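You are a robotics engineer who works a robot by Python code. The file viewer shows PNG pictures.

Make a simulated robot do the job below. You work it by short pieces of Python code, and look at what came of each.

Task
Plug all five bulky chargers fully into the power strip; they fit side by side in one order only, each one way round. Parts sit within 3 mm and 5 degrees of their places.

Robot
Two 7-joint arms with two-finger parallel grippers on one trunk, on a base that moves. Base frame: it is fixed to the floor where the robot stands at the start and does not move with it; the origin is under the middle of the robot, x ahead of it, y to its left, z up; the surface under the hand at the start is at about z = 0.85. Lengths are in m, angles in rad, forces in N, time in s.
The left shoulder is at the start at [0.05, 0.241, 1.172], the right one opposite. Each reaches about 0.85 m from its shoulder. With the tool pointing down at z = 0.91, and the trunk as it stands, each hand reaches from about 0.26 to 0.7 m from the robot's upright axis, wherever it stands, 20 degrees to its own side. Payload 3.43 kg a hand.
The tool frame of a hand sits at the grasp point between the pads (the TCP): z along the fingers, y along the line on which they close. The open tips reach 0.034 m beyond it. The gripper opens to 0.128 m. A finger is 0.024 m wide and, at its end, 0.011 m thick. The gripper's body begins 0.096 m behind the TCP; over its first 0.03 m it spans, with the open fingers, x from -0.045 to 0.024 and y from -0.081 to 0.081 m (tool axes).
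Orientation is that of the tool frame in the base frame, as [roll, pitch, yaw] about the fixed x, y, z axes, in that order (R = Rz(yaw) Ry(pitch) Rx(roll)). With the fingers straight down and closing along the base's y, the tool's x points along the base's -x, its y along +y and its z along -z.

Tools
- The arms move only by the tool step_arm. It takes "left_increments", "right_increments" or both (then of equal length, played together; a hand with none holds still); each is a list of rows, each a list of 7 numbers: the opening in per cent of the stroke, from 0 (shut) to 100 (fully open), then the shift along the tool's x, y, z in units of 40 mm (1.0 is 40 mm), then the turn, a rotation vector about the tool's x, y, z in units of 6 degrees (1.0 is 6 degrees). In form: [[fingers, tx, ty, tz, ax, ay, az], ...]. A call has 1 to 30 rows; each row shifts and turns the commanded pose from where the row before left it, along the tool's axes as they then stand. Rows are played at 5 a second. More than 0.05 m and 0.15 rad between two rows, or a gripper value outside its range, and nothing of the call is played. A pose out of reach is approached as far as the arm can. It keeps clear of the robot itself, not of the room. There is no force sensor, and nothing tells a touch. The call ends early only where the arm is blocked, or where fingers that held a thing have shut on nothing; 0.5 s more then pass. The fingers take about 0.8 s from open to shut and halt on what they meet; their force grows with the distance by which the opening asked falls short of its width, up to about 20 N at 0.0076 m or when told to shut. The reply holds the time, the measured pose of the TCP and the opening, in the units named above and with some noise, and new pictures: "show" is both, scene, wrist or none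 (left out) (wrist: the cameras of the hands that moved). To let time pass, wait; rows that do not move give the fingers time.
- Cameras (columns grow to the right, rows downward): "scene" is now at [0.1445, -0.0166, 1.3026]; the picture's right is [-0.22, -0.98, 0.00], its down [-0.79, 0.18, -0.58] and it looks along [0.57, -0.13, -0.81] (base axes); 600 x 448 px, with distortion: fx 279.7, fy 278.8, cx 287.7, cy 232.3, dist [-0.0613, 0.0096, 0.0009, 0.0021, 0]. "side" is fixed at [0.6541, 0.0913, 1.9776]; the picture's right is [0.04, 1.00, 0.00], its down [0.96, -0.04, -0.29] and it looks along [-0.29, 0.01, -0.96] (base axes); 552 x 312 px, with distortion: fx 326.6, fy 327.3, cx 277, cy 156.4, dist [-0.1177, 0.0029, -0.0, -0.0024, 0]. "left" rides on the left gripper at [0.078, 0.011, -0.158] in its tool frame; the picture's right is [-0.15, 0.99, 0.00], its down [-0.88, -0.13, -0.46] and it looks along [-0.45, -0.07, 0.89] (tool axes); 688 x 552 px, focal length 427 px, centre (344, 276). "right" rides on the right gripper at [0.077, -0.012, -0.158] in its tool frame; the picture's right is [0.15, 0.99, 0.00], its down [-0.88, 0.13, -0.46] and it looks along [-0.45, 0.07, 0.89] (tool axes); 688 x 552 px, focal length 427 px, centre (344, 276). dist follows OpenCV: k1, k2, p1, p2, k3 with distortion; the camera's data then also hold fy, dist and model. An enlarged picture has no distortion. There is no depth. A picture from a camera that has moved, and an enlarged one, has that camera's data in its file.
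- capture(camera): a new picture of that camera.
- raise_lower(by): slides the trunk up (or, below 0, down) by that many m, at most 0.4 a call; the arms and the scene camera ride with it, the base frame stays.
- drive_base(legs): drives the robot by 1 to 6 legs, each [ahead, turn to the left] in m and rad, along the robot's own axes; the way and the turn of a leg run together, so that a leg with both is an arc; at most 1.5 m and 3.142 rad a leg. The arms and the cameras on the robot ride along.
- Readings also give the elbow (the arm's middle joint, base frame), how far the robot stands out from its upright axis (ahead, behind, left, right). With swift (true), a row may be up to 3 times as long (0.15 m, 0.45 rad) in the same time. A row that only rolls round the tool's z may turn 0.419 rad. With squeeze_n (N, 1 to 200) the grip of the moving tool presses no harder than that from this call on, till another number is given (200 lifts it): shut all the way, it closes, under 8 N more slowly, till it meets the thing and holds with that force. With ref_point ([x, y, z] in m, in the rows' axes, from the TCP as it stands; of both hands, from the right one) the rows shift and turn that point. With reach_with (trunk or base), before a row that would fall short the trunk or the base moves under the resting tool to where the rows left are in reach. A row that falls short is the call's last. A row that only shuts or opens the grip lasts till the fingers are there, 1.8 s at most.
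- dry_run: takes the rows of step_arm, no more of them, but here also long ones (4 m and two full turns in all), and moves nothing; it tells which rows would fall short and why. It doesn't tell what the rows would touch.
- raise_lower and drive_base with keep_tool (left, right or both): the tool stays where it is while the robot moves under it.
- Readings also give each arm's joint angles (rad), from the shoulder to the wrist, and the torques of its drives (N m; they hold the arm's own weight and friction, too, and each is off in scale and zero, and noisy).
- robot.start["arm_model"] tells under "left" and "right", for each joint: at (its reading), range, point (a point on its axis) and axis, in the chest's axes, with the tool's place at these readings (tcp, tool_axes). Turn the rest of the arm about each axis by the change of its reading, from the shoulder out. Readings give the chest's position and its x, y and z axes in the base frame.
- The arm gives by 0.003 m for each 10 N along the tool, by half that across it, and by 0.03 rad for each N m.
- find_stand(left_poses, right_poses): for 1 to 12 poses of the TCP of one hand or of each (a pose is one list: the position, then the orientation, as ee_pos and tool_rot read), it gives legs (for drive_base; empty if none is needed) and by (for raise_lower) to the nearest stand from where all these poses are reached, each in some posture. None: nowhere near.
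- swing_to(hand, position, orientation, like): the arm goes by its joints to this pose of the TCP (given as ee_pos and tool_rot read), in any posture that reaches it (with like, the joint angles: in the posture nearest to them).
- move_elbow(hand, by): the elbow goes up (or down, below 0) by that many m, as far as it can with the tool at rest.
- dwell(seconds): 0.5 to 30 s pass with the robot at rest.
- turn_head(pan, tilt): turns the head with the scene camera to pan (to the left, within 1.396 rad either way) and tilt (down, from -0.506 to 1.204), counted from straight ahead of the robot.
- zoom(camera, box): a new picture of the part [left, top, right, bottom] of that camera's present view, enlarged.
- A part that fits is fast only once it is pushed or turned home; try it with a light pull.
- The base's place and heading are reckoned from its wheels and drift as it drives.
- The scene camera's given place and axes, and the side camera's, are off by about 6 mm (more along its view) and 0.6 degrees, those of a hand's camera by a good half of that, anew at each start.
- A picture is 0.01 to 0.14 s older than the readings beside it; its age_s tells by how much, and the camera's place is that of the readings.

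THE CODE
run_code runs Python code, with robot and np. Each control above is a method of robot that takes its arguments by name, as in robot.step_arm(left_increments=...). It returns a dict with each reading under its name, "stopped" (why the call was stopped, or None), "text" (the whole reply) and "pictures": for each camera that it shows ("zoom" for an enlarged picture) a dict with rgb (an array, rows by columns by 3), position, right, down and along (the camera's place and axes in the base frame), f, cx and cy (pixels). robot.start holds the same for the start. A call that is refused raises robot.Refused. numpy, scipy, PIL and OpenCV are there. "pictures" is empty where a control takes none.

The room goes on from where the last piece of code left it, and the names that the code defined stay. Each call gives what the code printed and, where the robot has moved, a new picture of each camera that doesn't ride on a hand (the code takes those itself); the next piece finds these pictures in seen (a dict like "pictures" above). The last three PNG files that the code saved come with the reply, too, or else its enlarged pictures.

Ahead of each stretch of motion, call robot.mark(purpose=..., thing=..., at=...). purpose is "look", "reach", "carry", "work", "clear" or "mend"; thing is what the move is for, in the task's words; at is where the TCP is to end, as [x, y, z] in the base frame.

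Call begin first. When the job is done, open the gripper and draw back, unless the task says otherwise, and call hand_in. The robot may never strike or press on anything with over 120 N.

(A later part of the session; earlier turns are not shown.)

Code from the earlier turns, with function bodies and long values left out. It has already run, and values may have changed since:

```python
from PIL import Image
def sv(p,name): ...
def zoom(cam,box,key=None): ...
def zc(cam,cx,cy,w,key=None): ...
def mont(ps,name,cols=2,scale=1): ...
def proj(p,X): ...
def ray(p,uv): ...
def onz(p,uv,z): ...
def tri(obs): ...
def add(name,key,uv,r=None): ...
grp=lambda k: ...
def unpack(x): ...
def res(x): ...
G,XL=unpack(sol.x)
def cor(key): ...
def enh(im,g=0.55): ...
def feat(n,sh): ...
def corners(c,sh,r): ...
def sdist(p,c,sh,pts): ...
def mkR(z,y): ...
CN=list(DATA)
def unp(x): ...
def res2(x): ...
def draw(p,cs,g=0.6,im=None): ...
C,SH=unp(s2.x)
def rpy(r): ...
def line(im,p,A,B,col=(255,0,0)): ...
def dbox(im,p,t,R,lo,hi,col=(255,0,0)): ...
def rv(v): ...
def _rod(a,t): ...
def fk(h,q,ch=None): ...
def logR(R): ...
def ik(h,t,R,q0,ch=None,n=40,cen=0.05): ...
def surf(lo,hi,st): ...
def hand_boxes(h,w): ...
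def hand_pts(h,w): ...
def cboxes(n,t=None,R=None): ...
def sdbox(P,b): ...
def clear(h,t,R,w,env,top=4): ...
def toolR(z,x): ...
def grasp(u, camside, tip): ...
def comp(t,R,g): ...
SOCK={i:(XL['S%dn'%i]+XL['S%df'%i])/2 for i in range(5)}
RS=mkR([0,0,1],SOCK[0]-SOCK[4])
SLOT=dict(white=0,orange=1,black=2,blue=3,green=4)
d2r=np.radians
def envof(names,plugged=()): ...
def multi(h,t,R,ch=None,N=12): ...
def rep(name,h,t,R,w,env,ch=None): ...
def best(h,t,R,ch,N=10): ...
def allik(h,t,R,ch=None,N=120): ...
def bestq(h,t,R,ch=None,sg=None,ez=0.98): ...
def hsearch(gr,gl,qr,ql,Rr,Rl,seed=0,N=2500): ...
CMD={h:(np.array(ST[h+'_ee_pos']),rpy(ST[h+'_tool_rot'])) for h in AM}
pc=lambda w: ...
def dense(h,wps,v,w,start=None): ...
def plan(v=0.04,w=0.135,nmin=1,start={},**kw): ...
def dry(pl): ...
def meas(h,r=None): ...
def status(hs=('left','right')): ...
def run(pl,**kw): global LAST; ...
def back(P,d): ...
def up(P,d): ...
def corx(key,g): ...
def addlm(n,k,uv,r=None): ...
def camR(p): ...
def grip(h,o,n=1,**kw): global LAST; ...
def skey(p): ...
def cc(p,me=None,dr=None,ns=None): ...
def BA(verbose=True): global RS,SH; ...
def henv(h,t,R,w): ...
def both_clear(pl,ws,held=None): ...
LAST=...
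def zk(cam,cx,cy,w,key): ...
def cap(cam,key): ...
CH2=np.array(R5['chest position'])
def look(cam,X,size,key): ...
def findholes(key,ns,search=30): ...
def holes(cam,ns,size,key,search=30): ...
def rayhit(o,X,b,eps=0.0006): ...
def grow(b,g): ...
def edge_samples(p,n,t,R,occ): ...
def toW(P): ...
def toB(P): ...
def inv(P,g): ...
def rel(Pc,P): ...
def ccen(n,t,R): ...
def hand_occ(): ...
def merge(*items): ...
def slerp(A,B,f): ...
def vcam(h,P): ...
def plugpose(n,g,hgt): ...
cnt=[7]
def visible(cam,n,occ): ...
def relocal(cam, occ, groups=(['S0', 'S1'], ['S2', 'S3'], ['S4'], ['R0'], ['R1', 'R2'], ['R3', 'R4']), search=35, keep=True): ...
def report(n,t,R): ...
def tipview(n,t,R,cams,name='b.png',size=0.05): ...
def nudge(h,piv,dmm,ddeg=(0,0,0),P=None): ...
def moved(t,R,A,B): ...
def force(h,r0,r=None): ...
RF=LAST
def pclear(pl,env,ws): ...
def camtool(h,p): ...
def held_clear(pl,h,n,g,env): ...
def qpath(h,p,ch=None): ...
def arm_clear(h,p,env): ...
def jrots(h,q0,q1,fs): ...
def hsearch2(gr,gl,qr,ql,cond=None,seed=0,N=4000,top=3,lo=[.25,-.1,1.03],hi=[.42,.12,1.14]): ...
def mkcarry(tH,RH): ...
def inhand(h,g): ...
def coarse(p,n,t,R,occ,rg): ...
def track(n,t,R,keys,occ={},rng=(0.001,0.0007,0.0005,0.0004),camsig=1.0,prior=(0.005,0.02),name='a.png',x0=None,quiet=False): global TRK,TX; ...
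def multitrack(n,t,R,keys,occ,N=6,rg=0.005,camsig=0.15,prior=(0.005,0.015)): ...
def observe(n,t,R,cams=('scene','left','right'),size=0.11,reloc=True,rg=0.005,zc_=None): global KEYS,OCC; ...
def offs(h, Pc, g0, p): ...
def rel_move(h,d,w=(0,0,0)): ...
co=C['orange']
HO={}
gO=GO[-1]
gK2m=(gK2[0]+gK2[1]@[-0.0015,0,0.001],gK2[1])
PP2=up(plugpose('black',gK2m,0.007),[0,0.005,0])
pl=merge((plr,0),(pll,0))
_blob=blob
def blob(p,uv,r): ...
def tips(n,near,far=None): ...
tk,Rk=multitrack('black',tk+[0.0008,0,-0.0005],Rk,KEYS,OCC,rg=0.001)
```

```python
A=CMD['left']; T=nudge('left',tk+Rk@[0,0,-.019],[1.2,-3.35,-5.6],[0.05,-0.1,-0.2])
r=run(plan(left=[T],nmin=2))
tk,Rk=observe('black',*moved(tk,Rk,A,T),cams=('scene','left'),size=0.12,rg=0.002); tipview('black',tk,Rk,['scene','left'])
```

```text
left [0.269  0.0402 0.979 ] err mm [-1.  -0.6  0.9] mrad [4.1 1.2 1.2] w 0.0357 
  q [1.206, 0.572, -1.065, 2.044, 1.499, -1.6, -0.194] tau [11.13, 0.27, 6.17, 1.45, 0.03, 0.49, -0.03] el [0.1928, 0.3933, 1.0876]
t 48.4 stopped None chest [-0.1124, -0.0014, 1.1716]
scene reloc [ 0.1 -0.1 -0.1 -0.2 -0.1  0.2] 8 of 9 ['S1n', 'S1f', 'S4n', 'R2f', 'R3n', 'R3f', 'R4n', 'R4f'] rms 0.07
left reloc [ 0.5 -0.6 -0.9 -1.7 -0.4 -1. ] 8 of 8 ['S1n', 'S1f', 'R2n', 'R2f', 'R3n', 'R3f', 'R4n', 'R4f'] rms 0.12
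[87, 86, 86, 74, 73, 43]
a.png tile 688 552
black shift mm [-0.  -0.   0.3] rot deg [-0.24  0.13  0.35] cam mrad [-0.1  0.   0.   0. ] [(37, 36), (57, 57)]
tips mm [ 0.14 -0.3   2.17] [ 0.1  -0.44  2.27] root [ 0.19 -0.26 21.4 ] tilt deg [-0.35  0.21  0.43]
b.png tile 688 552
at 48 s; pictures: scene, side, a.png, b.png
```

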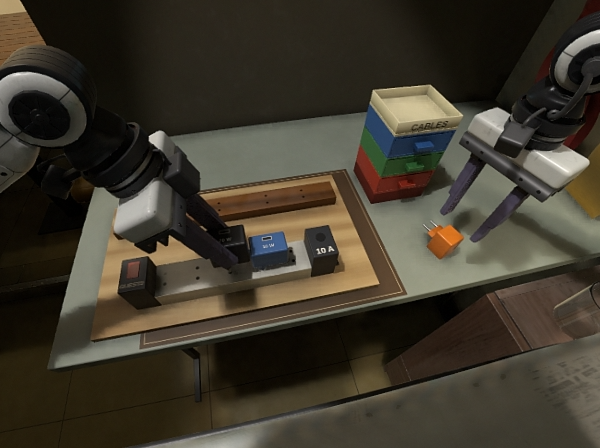

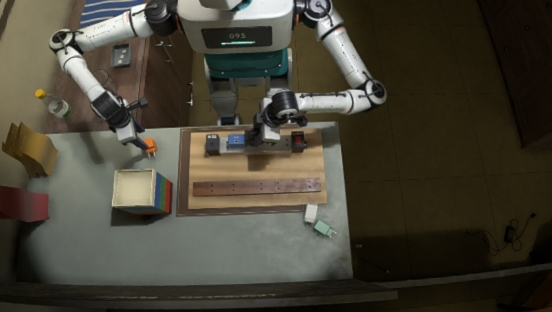

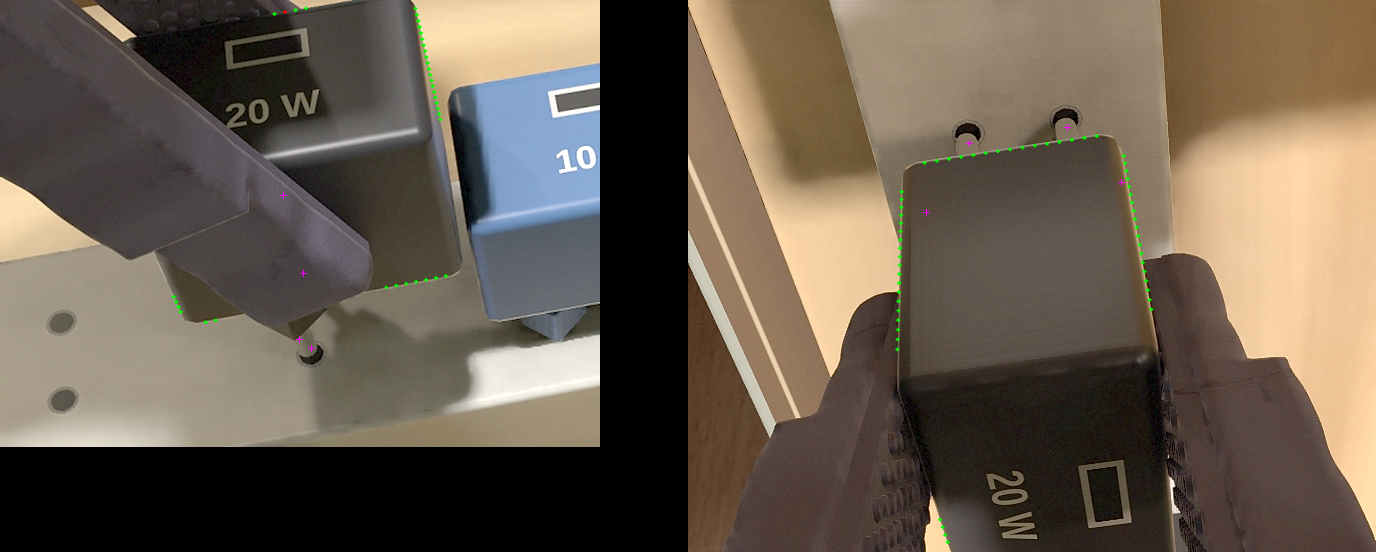

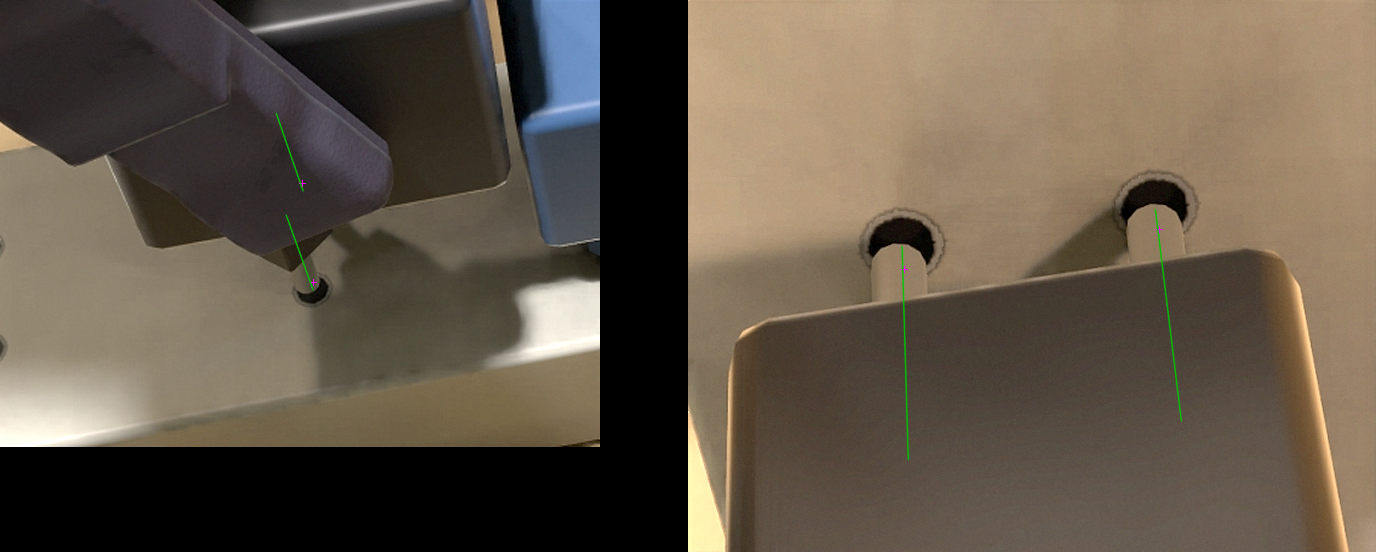

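```python
def give(h,F):
    u=-CMD[h][1][:,2]; return (0.15*F*np.array([0,0,1.])+0.15*F*u[2]*u)/1000
def press(h,n,depth,dxy=(0,0),F=20):
    global RF,SEAT
    RF=LAST; A=up(CMD[h],[dxy[0]/1000,dxy[1]/1000,0]); SEAT=up(A,-depth/1000)
    robot.mark(purpose='work',thing=n+' charger into the power strip',at=[float(x) for x in SEAT[0]])
    r=run(plan(v=0.004,**{h:[up(A,-0.003),up(SEAT,-give(h,5)),up(SEAT,-give(h,F))]})); force(h,RF); return r
r=press('left','black',20.7,(0.1,0))
tk,Rk=observe('black',SOCK[2]+[0,0,0.0005],RS,cams=('scene','left'),size=0.12,rg=0.004)
```

```text
left [0.269  0.0395 0.9567] err mm [-1.1 -0.3  4.9] mrad [ 0.1 -3.4 -2.9] w 0.0357 
  q [1.161, 0.585, -1.089, 2.051, 1.449, -1.562, -0.216] tau [7.95, 0.83, 2.56, 0.76, -0.22, -0.23, -0.04] el [0.1844, 0.399, 1.0721]
t 50.5 stopped None chest [-0.1134, -0.0, 1.1719]
force on world [  0.2  -0.9 -10.2] fk move mm [ -0.5   1.1 -20.9]
scene reloc [-0.1  0.2 -0.   0.6  0.1 -0.4] 9 of 9 ['S1n', 'S1f', 'S4n', 'R2n', 'R2f', 'R3n', 'R3f', 'R4n', 'R4f'] rms 0.17
left reloc [ 0.4 -0.9 -0.9  0.5  0.9 -0.9] 8 of 8 ['S1n', 'S1f', 'R2n', 'R2f', 'R3n', 'R3f', 'R4n', 'R4f'] rms 0.07
[68, 66, 66, 65, 63, 46]
a.png tile 688 552
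black shift mm [ 0.5 -0.8 -0.3] rot deg [-0.76 -0.1   0.23] cam mrad [-0.1  0.1  0.1  0.1] [(23, 22), (56, 55)]
tips mm [  0.55  -0.97 -18.94] [  0.5   -1.05 -18.94] root [ 0.49 -0.75  0.23] tilt deg [-0.76 -0.1   0.23]
at 50 s; pictures: scene, side, a.png
```

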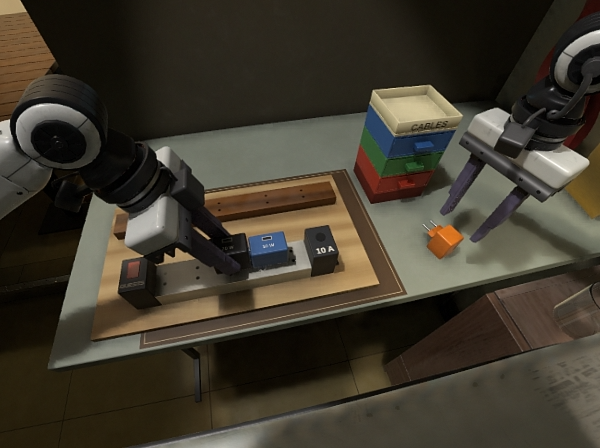

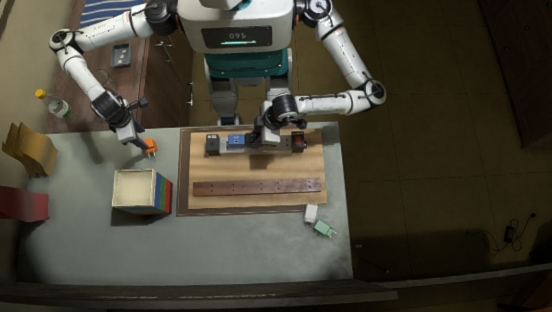

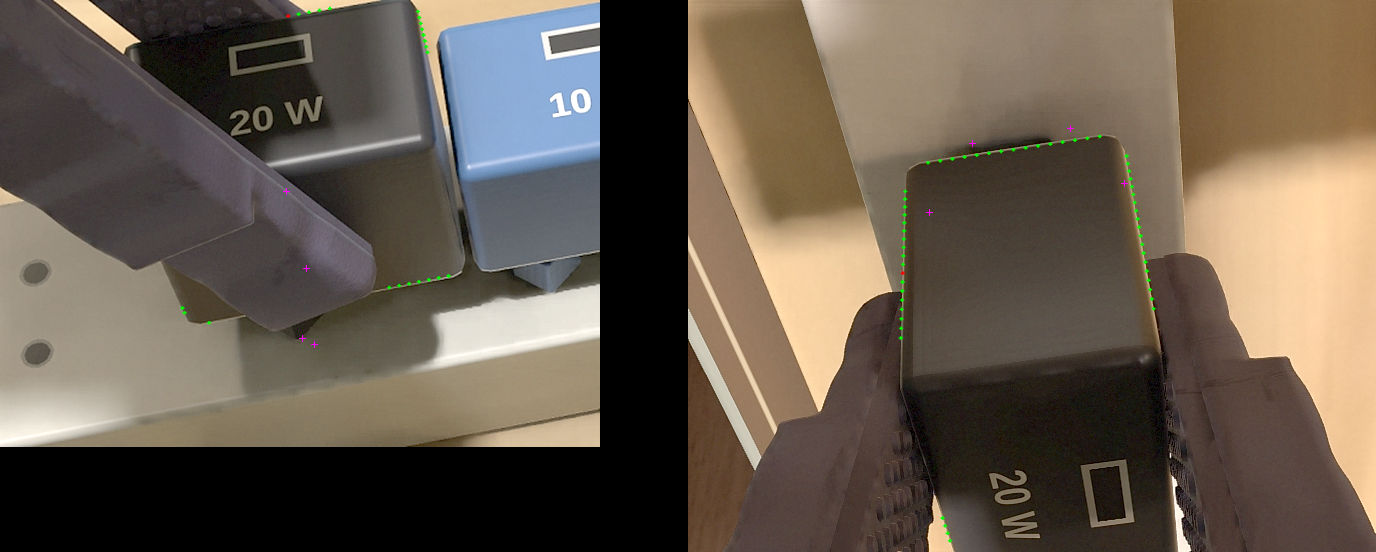

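```python
r=run(plan(v=0.006,left=[up(SEAT,give('left',4)-[0,0,0.0004])])); force('left',RF)
tk,Rk=observe('black',SOCK[2]+[0,0,0.0005],RS,cams=('scene','left'),size=0.12,rg=0.004)
Image.open('a.png').save('b.png')
to,Ro=observe('orange',co['t'],co['R'],cams=('scene','right','side'),reloc=False,size=0.12)
o,g=offs('right',(to,Ro),gO,TRK[1]); print(to,Ro.T, (corners(co,SH,SH['r'])@Ro.T+to)[:,2].min()-SH['r'])
g=rel((to,Ro),toW(meas('right'))); print(gO[1].T@(g[0]-gO[0]))
```

```text
left [0.2691 0.0397 0.9567] err mm [-1.  -1.3 -1.4] mrad [-1.9 -2.5 -3.3] w 0.0357 
  q [1.161, 0.59, -1.086, 2.054, 1.452, -1.562, -0.218] tau [11.62, 2.31, 7.05, 1.61, -0.01, -0.37, -0.01] el [0.1858, 0.4009, 1.0735]
t 51.2 stopped None chest [-0.1122, -0.0005, 1.1718]
force on world [-0.9  5.7  3.3] fk move mm [  0.6   2.  -20.1]
scene reloc [ 0.1  0.1 -0.2  0.3 -0.3 -0. ] 9 of 9 ['S1n', 'S1f', 'S4n', 'R2n', 'R2f', 'R3n', 'R3f', 'R4n', 'R4f'] rms 0.1
left reloc [ 0.4  0.1  0.4  0.  -0.7 -0. ] 8 of 8 ['S1n', 'S1f', 'R2n', 'R2f', 'R3n', 'R3f', 'R4n', 'R4f'] rms 0.07
[71, 70, 66, 65, 62, 45]
a.png tile 688 552
black shift mm [ 0.5 -0.7 -0.4] rot deg [-0.71 -0.06  0.24] cam mrad [-0.1  0.1  0.   0. ] [(23, 22), (56, 56)]
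tips mm [  0.52  -0.86 -19.06] [  0.48  -0.94 -19.05] root [ 0.48 -0.67  0.12] tilt deg [-0.71 -0.06  0.24]
[293, 293, 251, 251, 251, 225]
a.png tile 688 552
orange shift mm [ 1.  -0.7 -0.7] rot deg [-0.1   0.22  0.08] cam mrad [ 0.1  0.7 -0.5  1.1  0.5 -0.9] [(123, 123), (112, 110), (80, 78)]
right off [ -0.3  -2.8 -41.7   1.2  -0.8   1.2]
[ 0.2821 -0.3472  0.8819] [[ 0.2951 -0.9555  0.0019]
 [-0.0005  0.0018  1.    ]
 [-0.9555 -0.2951  0.0001]] 0.850685619731342
[-0.0006 -0.0028 -0.0404]
at 51 s; pictures: scene, side, b.png, a.png
```

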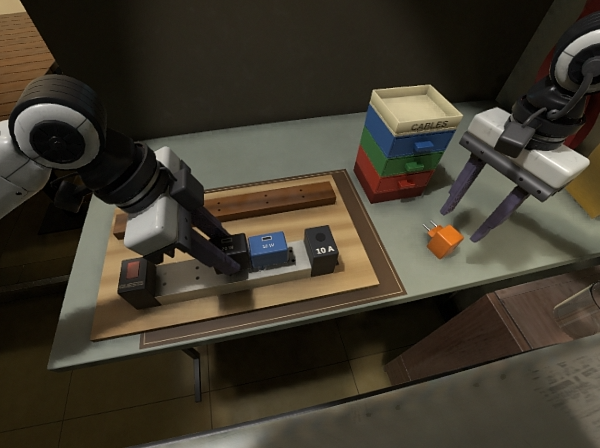

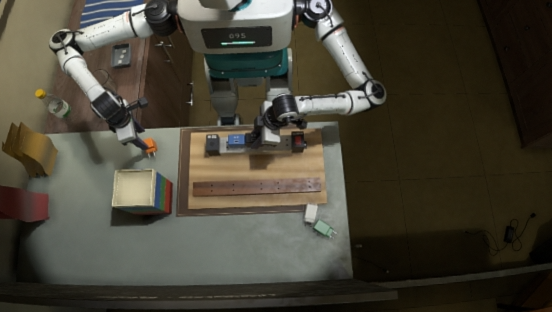

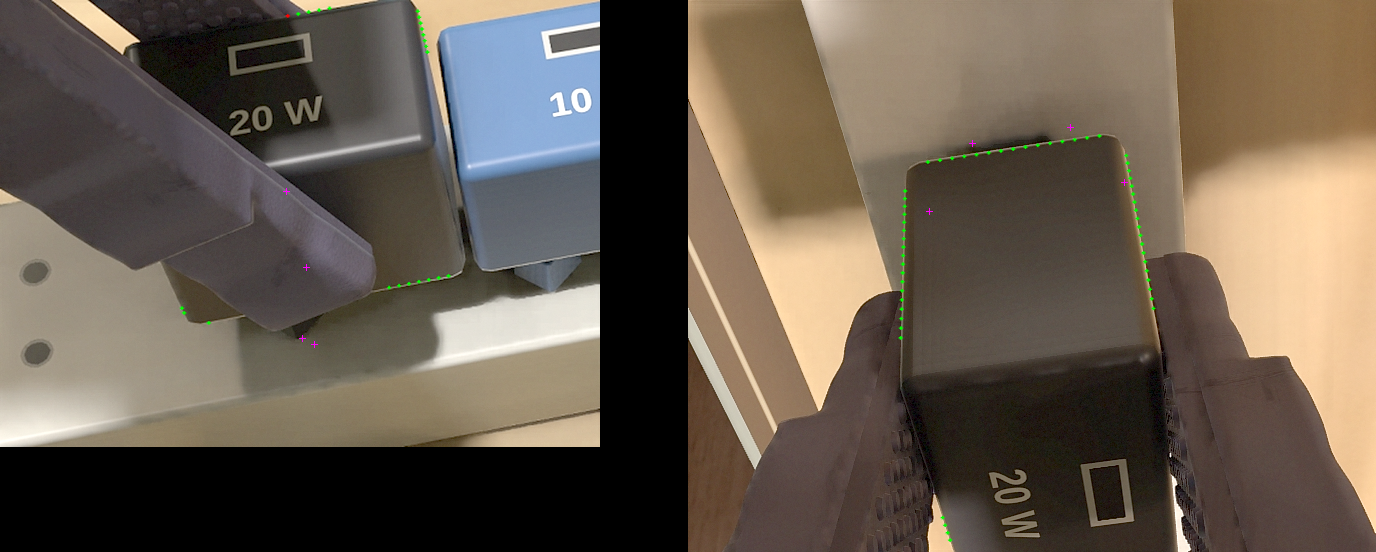

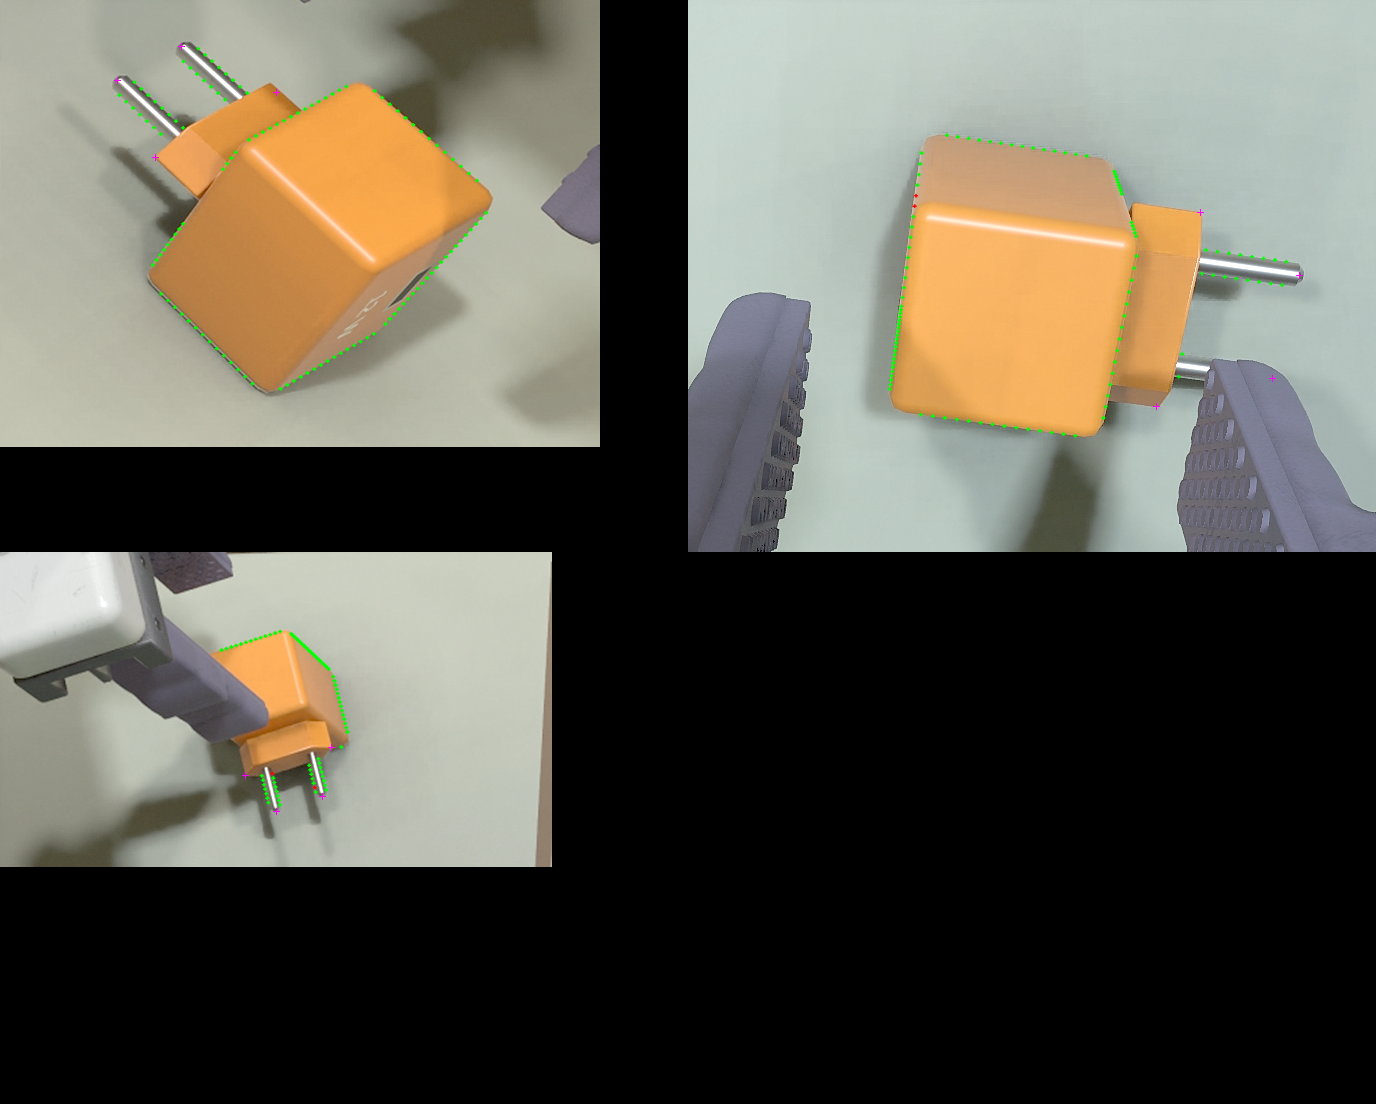

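```python
PLUGGED=['blue','black']
X,e=tri([(TRK[0],(542.5,208.5)),(TRK[1],(123.5,302.5))]); P=camtool('right',TRK[1]); print('tip corner in charger',Ro.T@(X-to),e,'in tool',P[1].T@(X-P[0]))
dzt=min(0.0415,(Ro.T@(X-to))[1]-0.0095); print(dzt)
T=rel_move('right',[0.0004,0.0026,dzt])
robot.mark(purpose='reach',thing='orange charger',at=[float(x) for x in T[0]])
pl=plan(v=0.014,right=[T],left=[CMD['left']],lo=pc(0.056)); r=run(pl)
cnt[0]+=1
a=look('scene',to+Ro@[0,.005,.02],0.09,'_a'); b=look('right',to+Ro@[0,.005,.02],0.1,'_b')
mont([enh(a['rgb']),enh(b['rgb'])],'a.png')
```

```text
tip corner in charger [-0.0107  0.0516  0.0597] [0.0002 0.0002] in tool [ 0.0112 -0.0271  0.0327]
0.0415
left [0.2694 0.0416 0.9596] err mm [-0.7  0.6  1.5] mrad [ 5.1 -2.5 -4.3] w 0.0554 
  q [1.168, 0.586, -1.086, 2.053, 1.454, -1.571, -0.215] tau [11.04, 0.78, 5.89, 1.72, 0.03, 0.36, -0.02] el [0.1855, 0.3999, 1.0763]
right [ 0.2542 -0.3552  0.9252] err mm [-0.2 -1.2  1.6] mrad [-1.7  4.   4.4] w 0.054 
  q [1.395, 1.37, -1.417, 2.107, -1.611, 1.574, -1.134] tau [5.35, 1.21, 6.58, 0.33, -0.01, 0.05, 0.12] el [0.0166, -0.5418, 1.1597]
t 52.6 stopped None chest [-0.1125, -0.0001, 1.1721]
a.png tile 688 552
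at 53 s; pictures: scene, side, a.png
```

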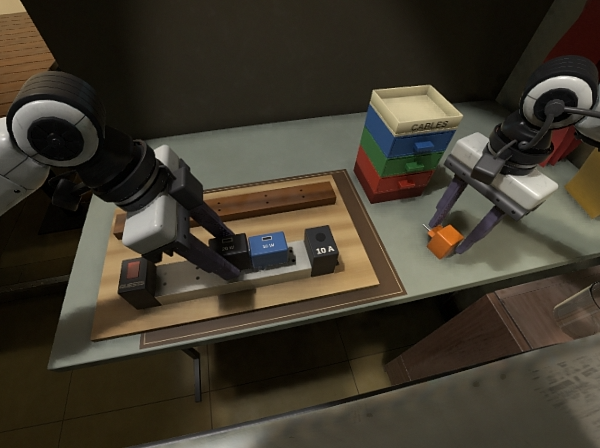

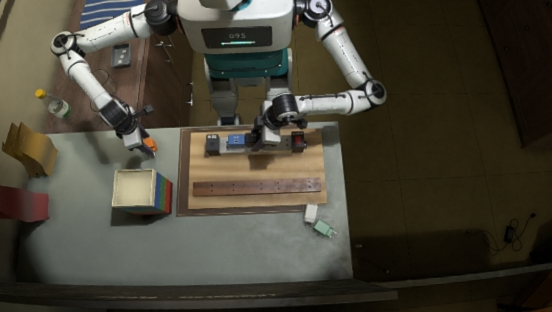

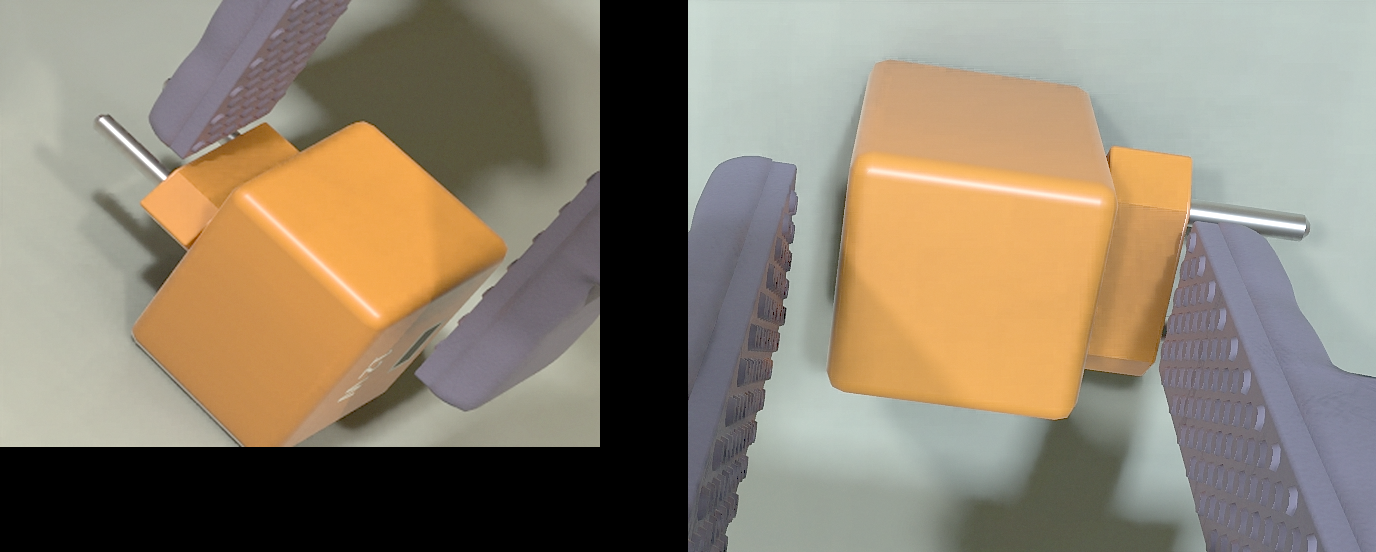

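```python
pa,pb=cc('_a'),cc('_b')
Xs=[Ro.T@(tri([(pa,u),(pb,v)])[0]-to) for u,v in[((416,376),(108,166)),((185,158),(509,221)),((181,168),(497,209))]]; print(Xs)
gap=Xs[1][1]-Xs[2][1]; print('above neck',gap)
if 0.001<gap<0.0052:
    r=grip('right',0)
    to,Ro=observe('orange',to,Ro,cams=('scene','right'),reloc=False,size=0.12)
    o,gOa=offs('right',(to,Ro),gO,TRK[1])
```

```text
[array([-0.0134,  0.0108,  0.0558]), array([-0.0147,  0.0134,  0.0007]), array([-0.0157,  0.0118,  0.0019])]
above neck 0.0016056472428674726
right [ 0.2543 -0.3552  0.9254] err mm [-0.1 -1.2  1.8] mrad [-1.7  4.   4.4] w 0.0351 
  q [1.395, 1.37, -1.417, 2.107, -1.611, 1.574, -1.134] tau [6.09, 1.46, 6.42, 0.32, -0.03, 0.08, 0.1] el [0.0166, -0.5418, 1.1597]
t 54.1 stopped None chest [-0.1124, -0.0001, 1.172]
[147, 132, 132, 130, 107, 88]
a.png tile 688 552
orange shift mm [-1.5 -0.  -1.9] rot deg [-0.08 -0.1   0.15] cam mrad [ 1.5 -0.8  1.8 -1.1] [(79, 78), (65, 63)]
right off [ 0.1 -0.8  1.1 -1.2  4.2 -0.4]
at 54 s; pictures: scene, side, a.png
```

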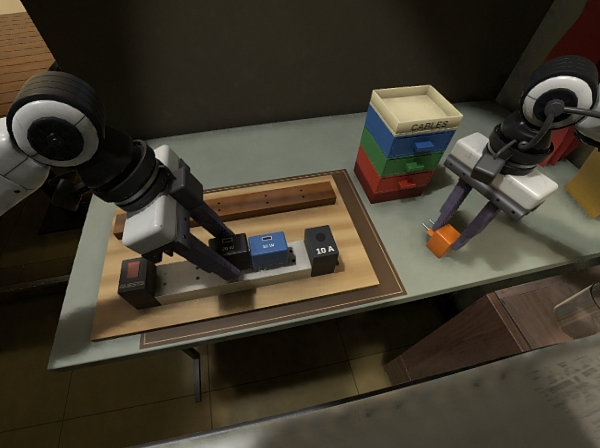

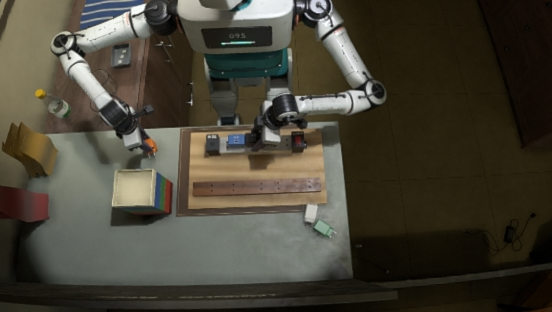

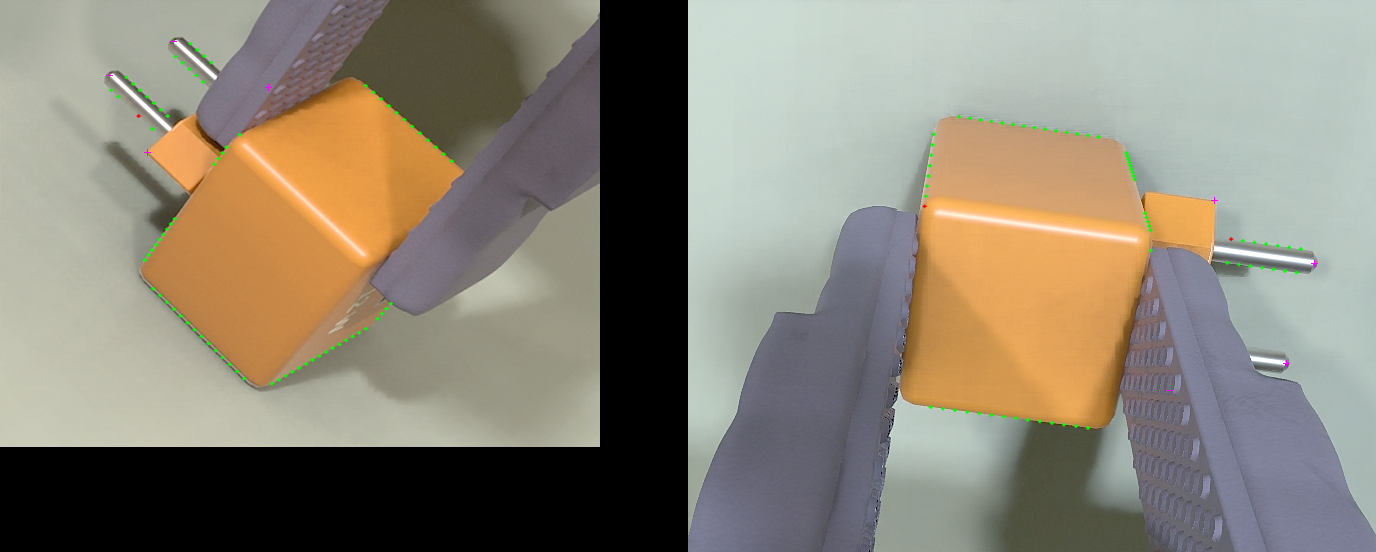

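```python
LOOSE=['white','green']; E=envof(LOOSE,PLUGGED)
th=d2r(20); gO2=grasp([0,np.sin(th),np.cos(th)],[0,1,0],[0,-0.006,0.019])
RH=rv([0,0,d2r(-14)])@rv([d2r(-6),0,0])@HO[-1][0][2]; tH=np.array([0.335,-0.06,1.02])
HR=comp(tH,RH,gOa); HL=comp(tH,RH,gO2); A=CMD['right']; B=CMD['left']
print(-HR[1][:,2],bestq('right',*HR,CH2,1,1.1)); print(-HL[1][:,2],bestq('left',*HL,CH2,-1,1.05),bestq('left',*back(HL,0.055),CH2,-1,1.05))
print(clear('left',*HL,.036,henv('right',*HR,.035),12))
print(clear('left',*HL,.036,{k:v for k,v in henv('right',*HR,.035).items() if 'tip' not in k and 'fin' not in k},3))
plr=plan(v=0.028,w=0.11,right=[up(A,0.03),(A[0]+[0,0.04,0.09],slerp(A[1],HR[1],0.1)),HR]); pll=plan(v=0.025,w=0.125,left=[back(B,0.05),back(HL,0.055)])
pl=merge((plr,0),(pll,0))
pclear(pl,E,dict(left=.056,right=.036)); both_clear(pl,dict(left=.056,right=.035),('right','orange',gOa)); held_clear(pl,'right','orange',gOa,E); arm_clear('right',pl['right'],E); r=dry(pl)
```

```text
[ 0.2259 -0.4491  0.8644] (array([ 1.98,  0.59, -1.83,  1.58, -0.75,  1.32,  0.1 ]), 0.69, array([ 0.19, -0.4 ,  1.28]))
[-0.5235  0.4101  0.7468] (array([ 1.19,  0.31, -1.03,  2.23,  0.86, -1.72, -2.46]), 0.28, array([0.22, 0.32, 1.07])) (array([ 1.32,  0.36, -0.97,  2.33,  1.05, -1.79, -2.36]), 0.19, array([0.23, 0.33, 1.11]))
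[(5.8, 'fin-', 'r_tip-'), (5.8, 'tip-', 'r_tip-'), (6.2, 'fin+', 'r_tip-'), (6.2, 'tip+', 'r_tip-'), (6.5, 'tip-', 'r_tip+'), (6.9, 'tip+', 'r_tip+'), (20.5, 'fin+', 'r_fin-'), (20.6, 'fin-', 'r_fin-'), (28.1, 'tip+', 'r_fin-'), (28.1, 'tip-', 'r_fin-'), (38.6, 'fin-', 'r_tip+'), (38.7, 'fin+', 'r_tip+')]
[(48.3, 'cam', 'r_body'), (79.7, 'cam', 'r_wrist'), (83.6, 'body', 'r_body')]
right [(43.8, 'body', 'knobs', 0), (52.1, 'body', 'knobs', 1), (62.5, 'body', 'box', 2), (69.2, 'body', 'box', 3)]
left [(8.8, 'tip-', 'black', 0), (8.8, 'tip-', 'black', 1), (11.8, 'tip-', 'black', 2), (27.3, 'tip-', 'black', 3)]
hands [(14.3, 'tip+', 'r_tip-', 22), (15.4, 'tip+', 'r_tip-', 21), (16.1, 'tip+', 'r_tip-', 23), (16.3, 'tip+', 'r_tip-', 20)]
held [(8.8, 'table', 0), (30.5, 'table', 1), (46.7, 'blue', 14), (48.0, 'blue', 15), (48.0, 'blue', 16)]
right arm [(118.7, 'box', 0), (133.1, 'box', 1)] margin 0.2 err 0.0 end [ 1.8   0.61 -1.57  1.58 -0.92  1.44  0.2 ] [ 0.2  -0.4   1.23]
25 rows: every row is in reach
at 54 s; pictures: scene, side
```

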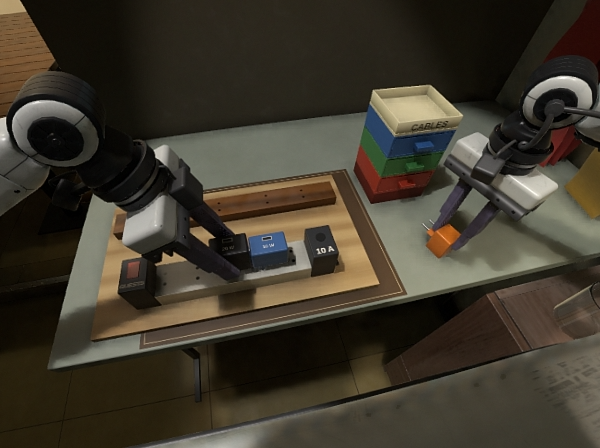

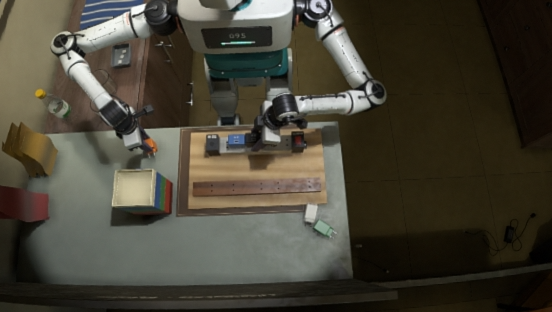

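```python
def mkO(tH,RH):
    HR=comp(tH,RH,gOa); HL=comp(tH,RH,gO2)
    print(-HR[1][:,2],bestq('right',*HR,CH2,1,1.1)); print(-HL[1][:,2],bestq('left',*HL,CH2,-1,1.05),bestq('left',*back(HL,0.055),CH2,-1,1.05),np.linalg.norm(logR(HL[1]@B[1].T)),np.linalg.norm(logR(HR[1]@A[1].T)))
    plr=plan(v=0.028,w=0.11,right=[up(A,0.03),(A[0]+[0,0.04,0.09],slerp(A[1],HR[1],0.1)),HR]); pll=plan(v=0.025,w=0.14,left=[back(B,0.05),back(HL,0.058)])
    pl=merge((plr,0),(pll,0))
    pclear(pl,E,dict(left=.056,right=.036)); both_clear(pl,dict(left=.056,right=.035),('right','orange',gOa)); held_clear(pl,'right','orange',gOa,E); arm_clear('right',pl['right'],E); r=dry(pl)
    return pl,HR,HL
c1=mkO(np.array([0.35,-0.08,1.02]),HO[-1][0][2]); print()
R_=HO[-1][0][2]; c2=mkO(np.array([0.34,-0.09,1.02]),rv([0,0,d2r(-8)])@R_@rv([0,0,d2r(20)]))
```

```text
[ 0.3278 -0.4694  0.8199] (array([ 1.99,  0.57, -1.94,  1.41, -0.59,  1.42, -0.34]), 0.58, array([ 0.19, -0.39,  1.28]))
[-0.6071  0.1917  0.7711] (array([ 1.82,  0.17, -1.56,  2.04,  1.12, -1.51, -1.92]), 0.47, array([0.24, 0.27, 1.25])) (array([ 1.9 ,  0.19, -1.45,  2.12,  1.25, -1.6 , -1.88]), 0.4, array([0.23, 0.28, 1.27])) 2.4240879293529254 1.0203629865069859
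right [(43.8, 'body', 'knobs', 0), (51.9, 'body', 'knobs', 1), (62.2, 'body', 'box', 2), (66.8, 'body', 'box', 9)]
left [(8.8, 'tip-', 'black', 0), (8.8, 'tip-', 'black', 1), (11.1, 'tip-', 'black', 2), (28.1, 'tip-', 'black', 3)]
hands [(16.2, 'tip+', 'r_tip-', 20), (16.6, 'tip+', 'r_tip-', 19), (19.0, 'tip-', 'r_tip-', 21), (19.2, 'tip+', 'r_tip-', 18)]
held [(8.6, 'table', 0), (30.1, 'table', 1), (55.0, 'table', 2), (57.0, 'tenA', 11), (57.3, 'blue', 14)]
right arm [(118.6, 'box', 0), (132.9, 'box', 1)] margin 0.19 err 0.0 end [ 1.77  0.6  -1.59  1.41 -0.83  1.56 -0.19] [ 0.2  -0.4   1.22]
22 rows: every row is in reach

[ 0.4685 -0.2351  0.8516] (array([ 2.09,  0.28, -2.19,  1.18, -0.43,  1.64, -0.35]), 0.37, array([ 0.21, -0.31,  1.31]))
[-0.5032  0.3688  0.7816] (array([ 1.46,  0.26, -1.25,  2.1 ,  1.  , -1.59, -1.95]), 0.42, array([0.24, 0.3 , 1.14])) (array([ 1.59,  0.3 , -1.2 ,  2.18,  1.17, -1.63, -1.88]), 0.33, array([0.24, 0.32, 1.19])) 2.243423213352411 1.0223366900095316
right [(43.8, 'body', 'knobs', 0), (51.9, 'body', 'knobs', 1), (62.1, 'body', 'box', 2), (68.2, 'body', 'box', 3)]
left [(8.8, 'tip-', 'black', 0), (8.8, 'tip-', 'black', 1), (12.2, 'tip-', 'black', 2), (29.5, 'tip-', 'black', 3)]
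hands [(16.3, 'tip+', 'r_tip-', 18), (18.3, 'tip+', 'r_tip-', 17), (19.0, 'tip-', 'r_tip-', 19), (21.9, 'tip+', 'r_tip-', 16)]
held [(8.7, 'table', 0), (30.3, 'table', 1), (55.2, 'table', 2), (57.0, 'tenA', 10), (58.7, 'blue', 13)]
right arm [(118.6, 'box', 0), (133.0, 'box', 1)] margin 0.14 err 0.0 end [ 1.89  0.37 -1.79  1.17 -0.73  1.76 -0.17] [ 0.22 -0.34  1.26]
20 rows: every row is in reach
at 54 s; pictures: scene, side
```

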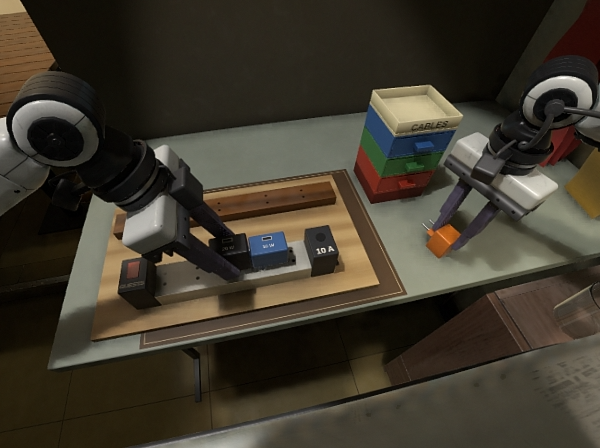

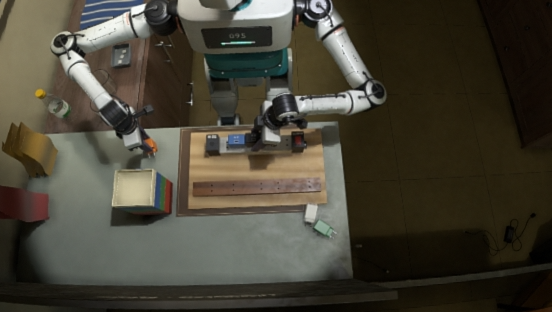

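```python
pl,HR,HL=c1
robot.mark(purpose='carry',thing='orange charger',at=[float(x) for x in HR[0]])
r=run(pl)
to,Ro=observe('orange',*inhand('right',gOa),reloc=False,size=0.13)
o,g=offs('left',(to,Ro),gO2,TRK[1]); offs('right',(to,Ro),gOa,TRK[2])
```

```text
right [ 0.3401 -0.0879  1.0686] err mm [-0.3 -0.  -1.2] mrad [-7.5 -6.   0.4] w 0.0351 
  q [1.635, 0.593, -1.374, 1.414, -0.967, 1.648, -0.113] tau [12.86, 0.09, 7.48, -0.43, 0.65, -0.22, 0.08] el [0.2017, -0.3963, 1.1907]
left [ 0.2755 -0.0523  1.0993] err mm [-2.1  0.2  3.4] mrad [ 4.8 -2.2  2.8] w 0.0554 
  q [1.899, 0.175, -1.431, 2.114, 1.26, -1.627, -1.881] tau [9.28, 1.62, 6.11, -1.57, -0.72, -0.01, 0.02] el [0.2279, 0.2772, 1.2756]
t 59.1 stopped None chest [-0.1123, -0.0001, 1.1725]
[122, 110, 70, 69, 69, 48]
a.png tile 688 552
orange shift mm [ 1.2 -0.9  0.7] rot deg [-0.11  0.05 -0.15] cam mrad [ 0.   0.   4.2  5.6  5.  -3.2] [(81, 81), (60, 59)]
left off [  4.5  -0.5 -61.    5.4  -8.9   2.5]
right off [ 0.5 -0.3 -1.2 -2.  -2.5  0.8]
at 59 s; pictures: scene, side, a.png
```

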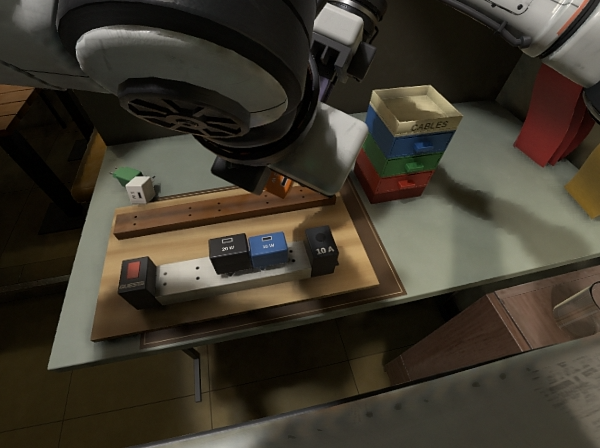

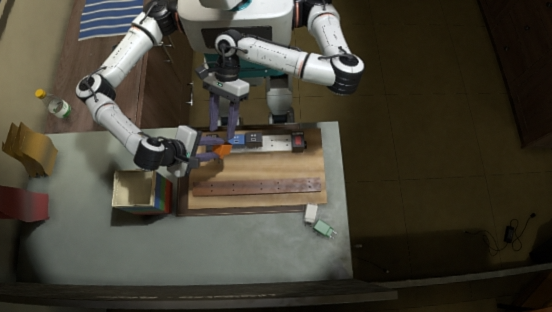

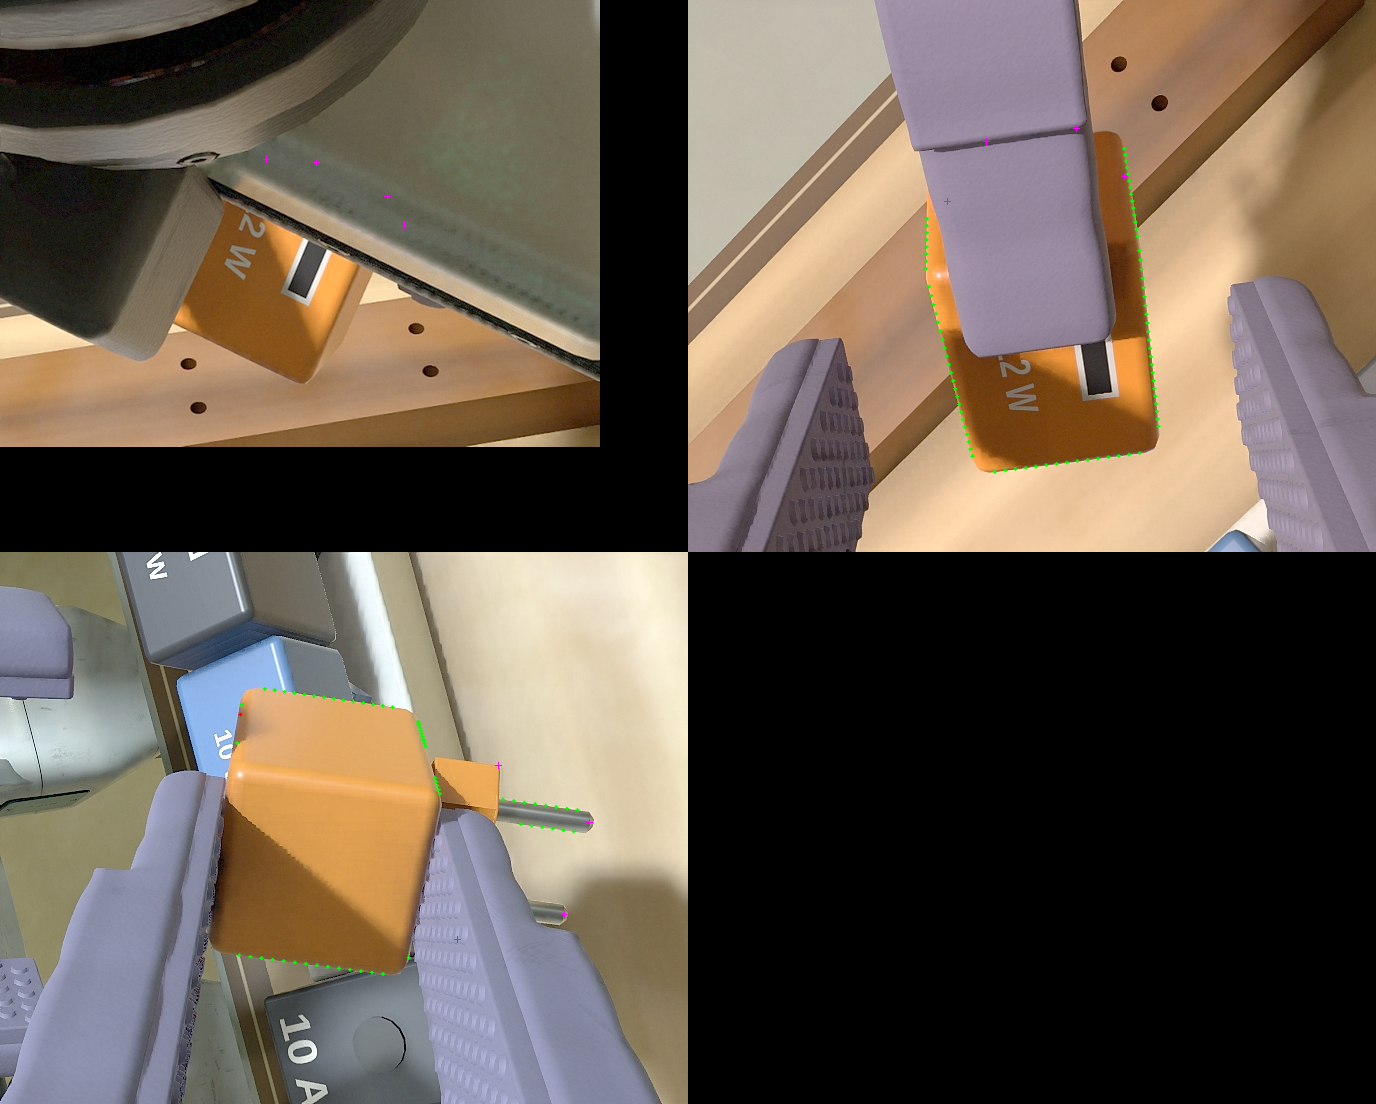

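```python
T=rel_move('left',[-0.0035,-0.0003,0.0605])
robot.mark(purpose='reach',thing='orange charger, from the right hand',at=[float(x) for x in T[0]])
r=run(plan(v=0.02,left=[T]))
if not r['stopped'] and np.linalg.norm(meas('left')[0]-T[0])<0.005:
    r=grip('left',0)
    if 0.033<r['left_gripper_width']<0.039:
        robot.mark(purpose='clear',thing='orange charger (right hand lets go)',at=[float(x) for x in back(CMD['right'],0.06)[0]])
        r=grip('right',pc(0.056))
to,Ro=observe('orange',to,Ro,cams=('left','right','side'),reloc=False,size=0.13)
o,gO2a=offs('left',(to,Ro),gO2,TRK[0])
```

```text
left [ 0.3109 -0.0629  1.0492] err mm [-1.6 -1.1  1.9] mrad [ 4.8 -2.2  4.8] w 0.0554 
  q [1.805, 0.169, -1.557, 2.047, 1.11, -1.529, -1.913] tau [10.26, 1.33, 6.08, -1.01, -0.83, 0.03, -0.02] el [0.2378, 0.2739, 1.2433]
t 60.5 stopped None chest [-0.1123, -0.0002, 1.1725]
left [ 0.3109 -0.0628  1.0493] err mm [-1.6 -1.   2. ] mrad [ 4.8 -2.2  2.8] w 0.0351 
  q [1.805, 0.169, -1.555, 2.047, 1.11, -1.529, -1.915] tau [10.71, 0.34, 6.69, -0.68, -0.7, 0.39, -0.03] el [0.2378, 0.2739, 1.2433]
t 61.6 stopped None chest [-0.1123, -0.0001, 1.1725]
right [ 0.34   -0.0883  1.0687] err mm [-0.4 -0.4 -1.1] mrad [-9.4 -3.5  1.7] w 0.056 
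  q [1.635, 0.593, -1.374, 1.412, -0.967, 1.649, -0.115] tau [12.43, -0.76, 7.54, -0.19, 0.58, -0.2, 0.12] el [0.2017, -0.3963, 1.1907]
t 62.4 stopped None chest [-0.1123, -0.0002, 1.1725]
[132, 131, 122, 122, 106, 90]
a.png tile 688 552
orange shift mm [ 1.7 -1.8  0.3] rot deg [-1.03  0.04 -0.07] cam mrad [ 4.2  4.2  2.7 -1.1  0.1 -0.5] [(33, 33), (73, 67), (45, 45)]
left off [-0.4 -1.3  0.2  0.6  9.7  5.2]
at 62 s; pictures: scene, side, a.png
```

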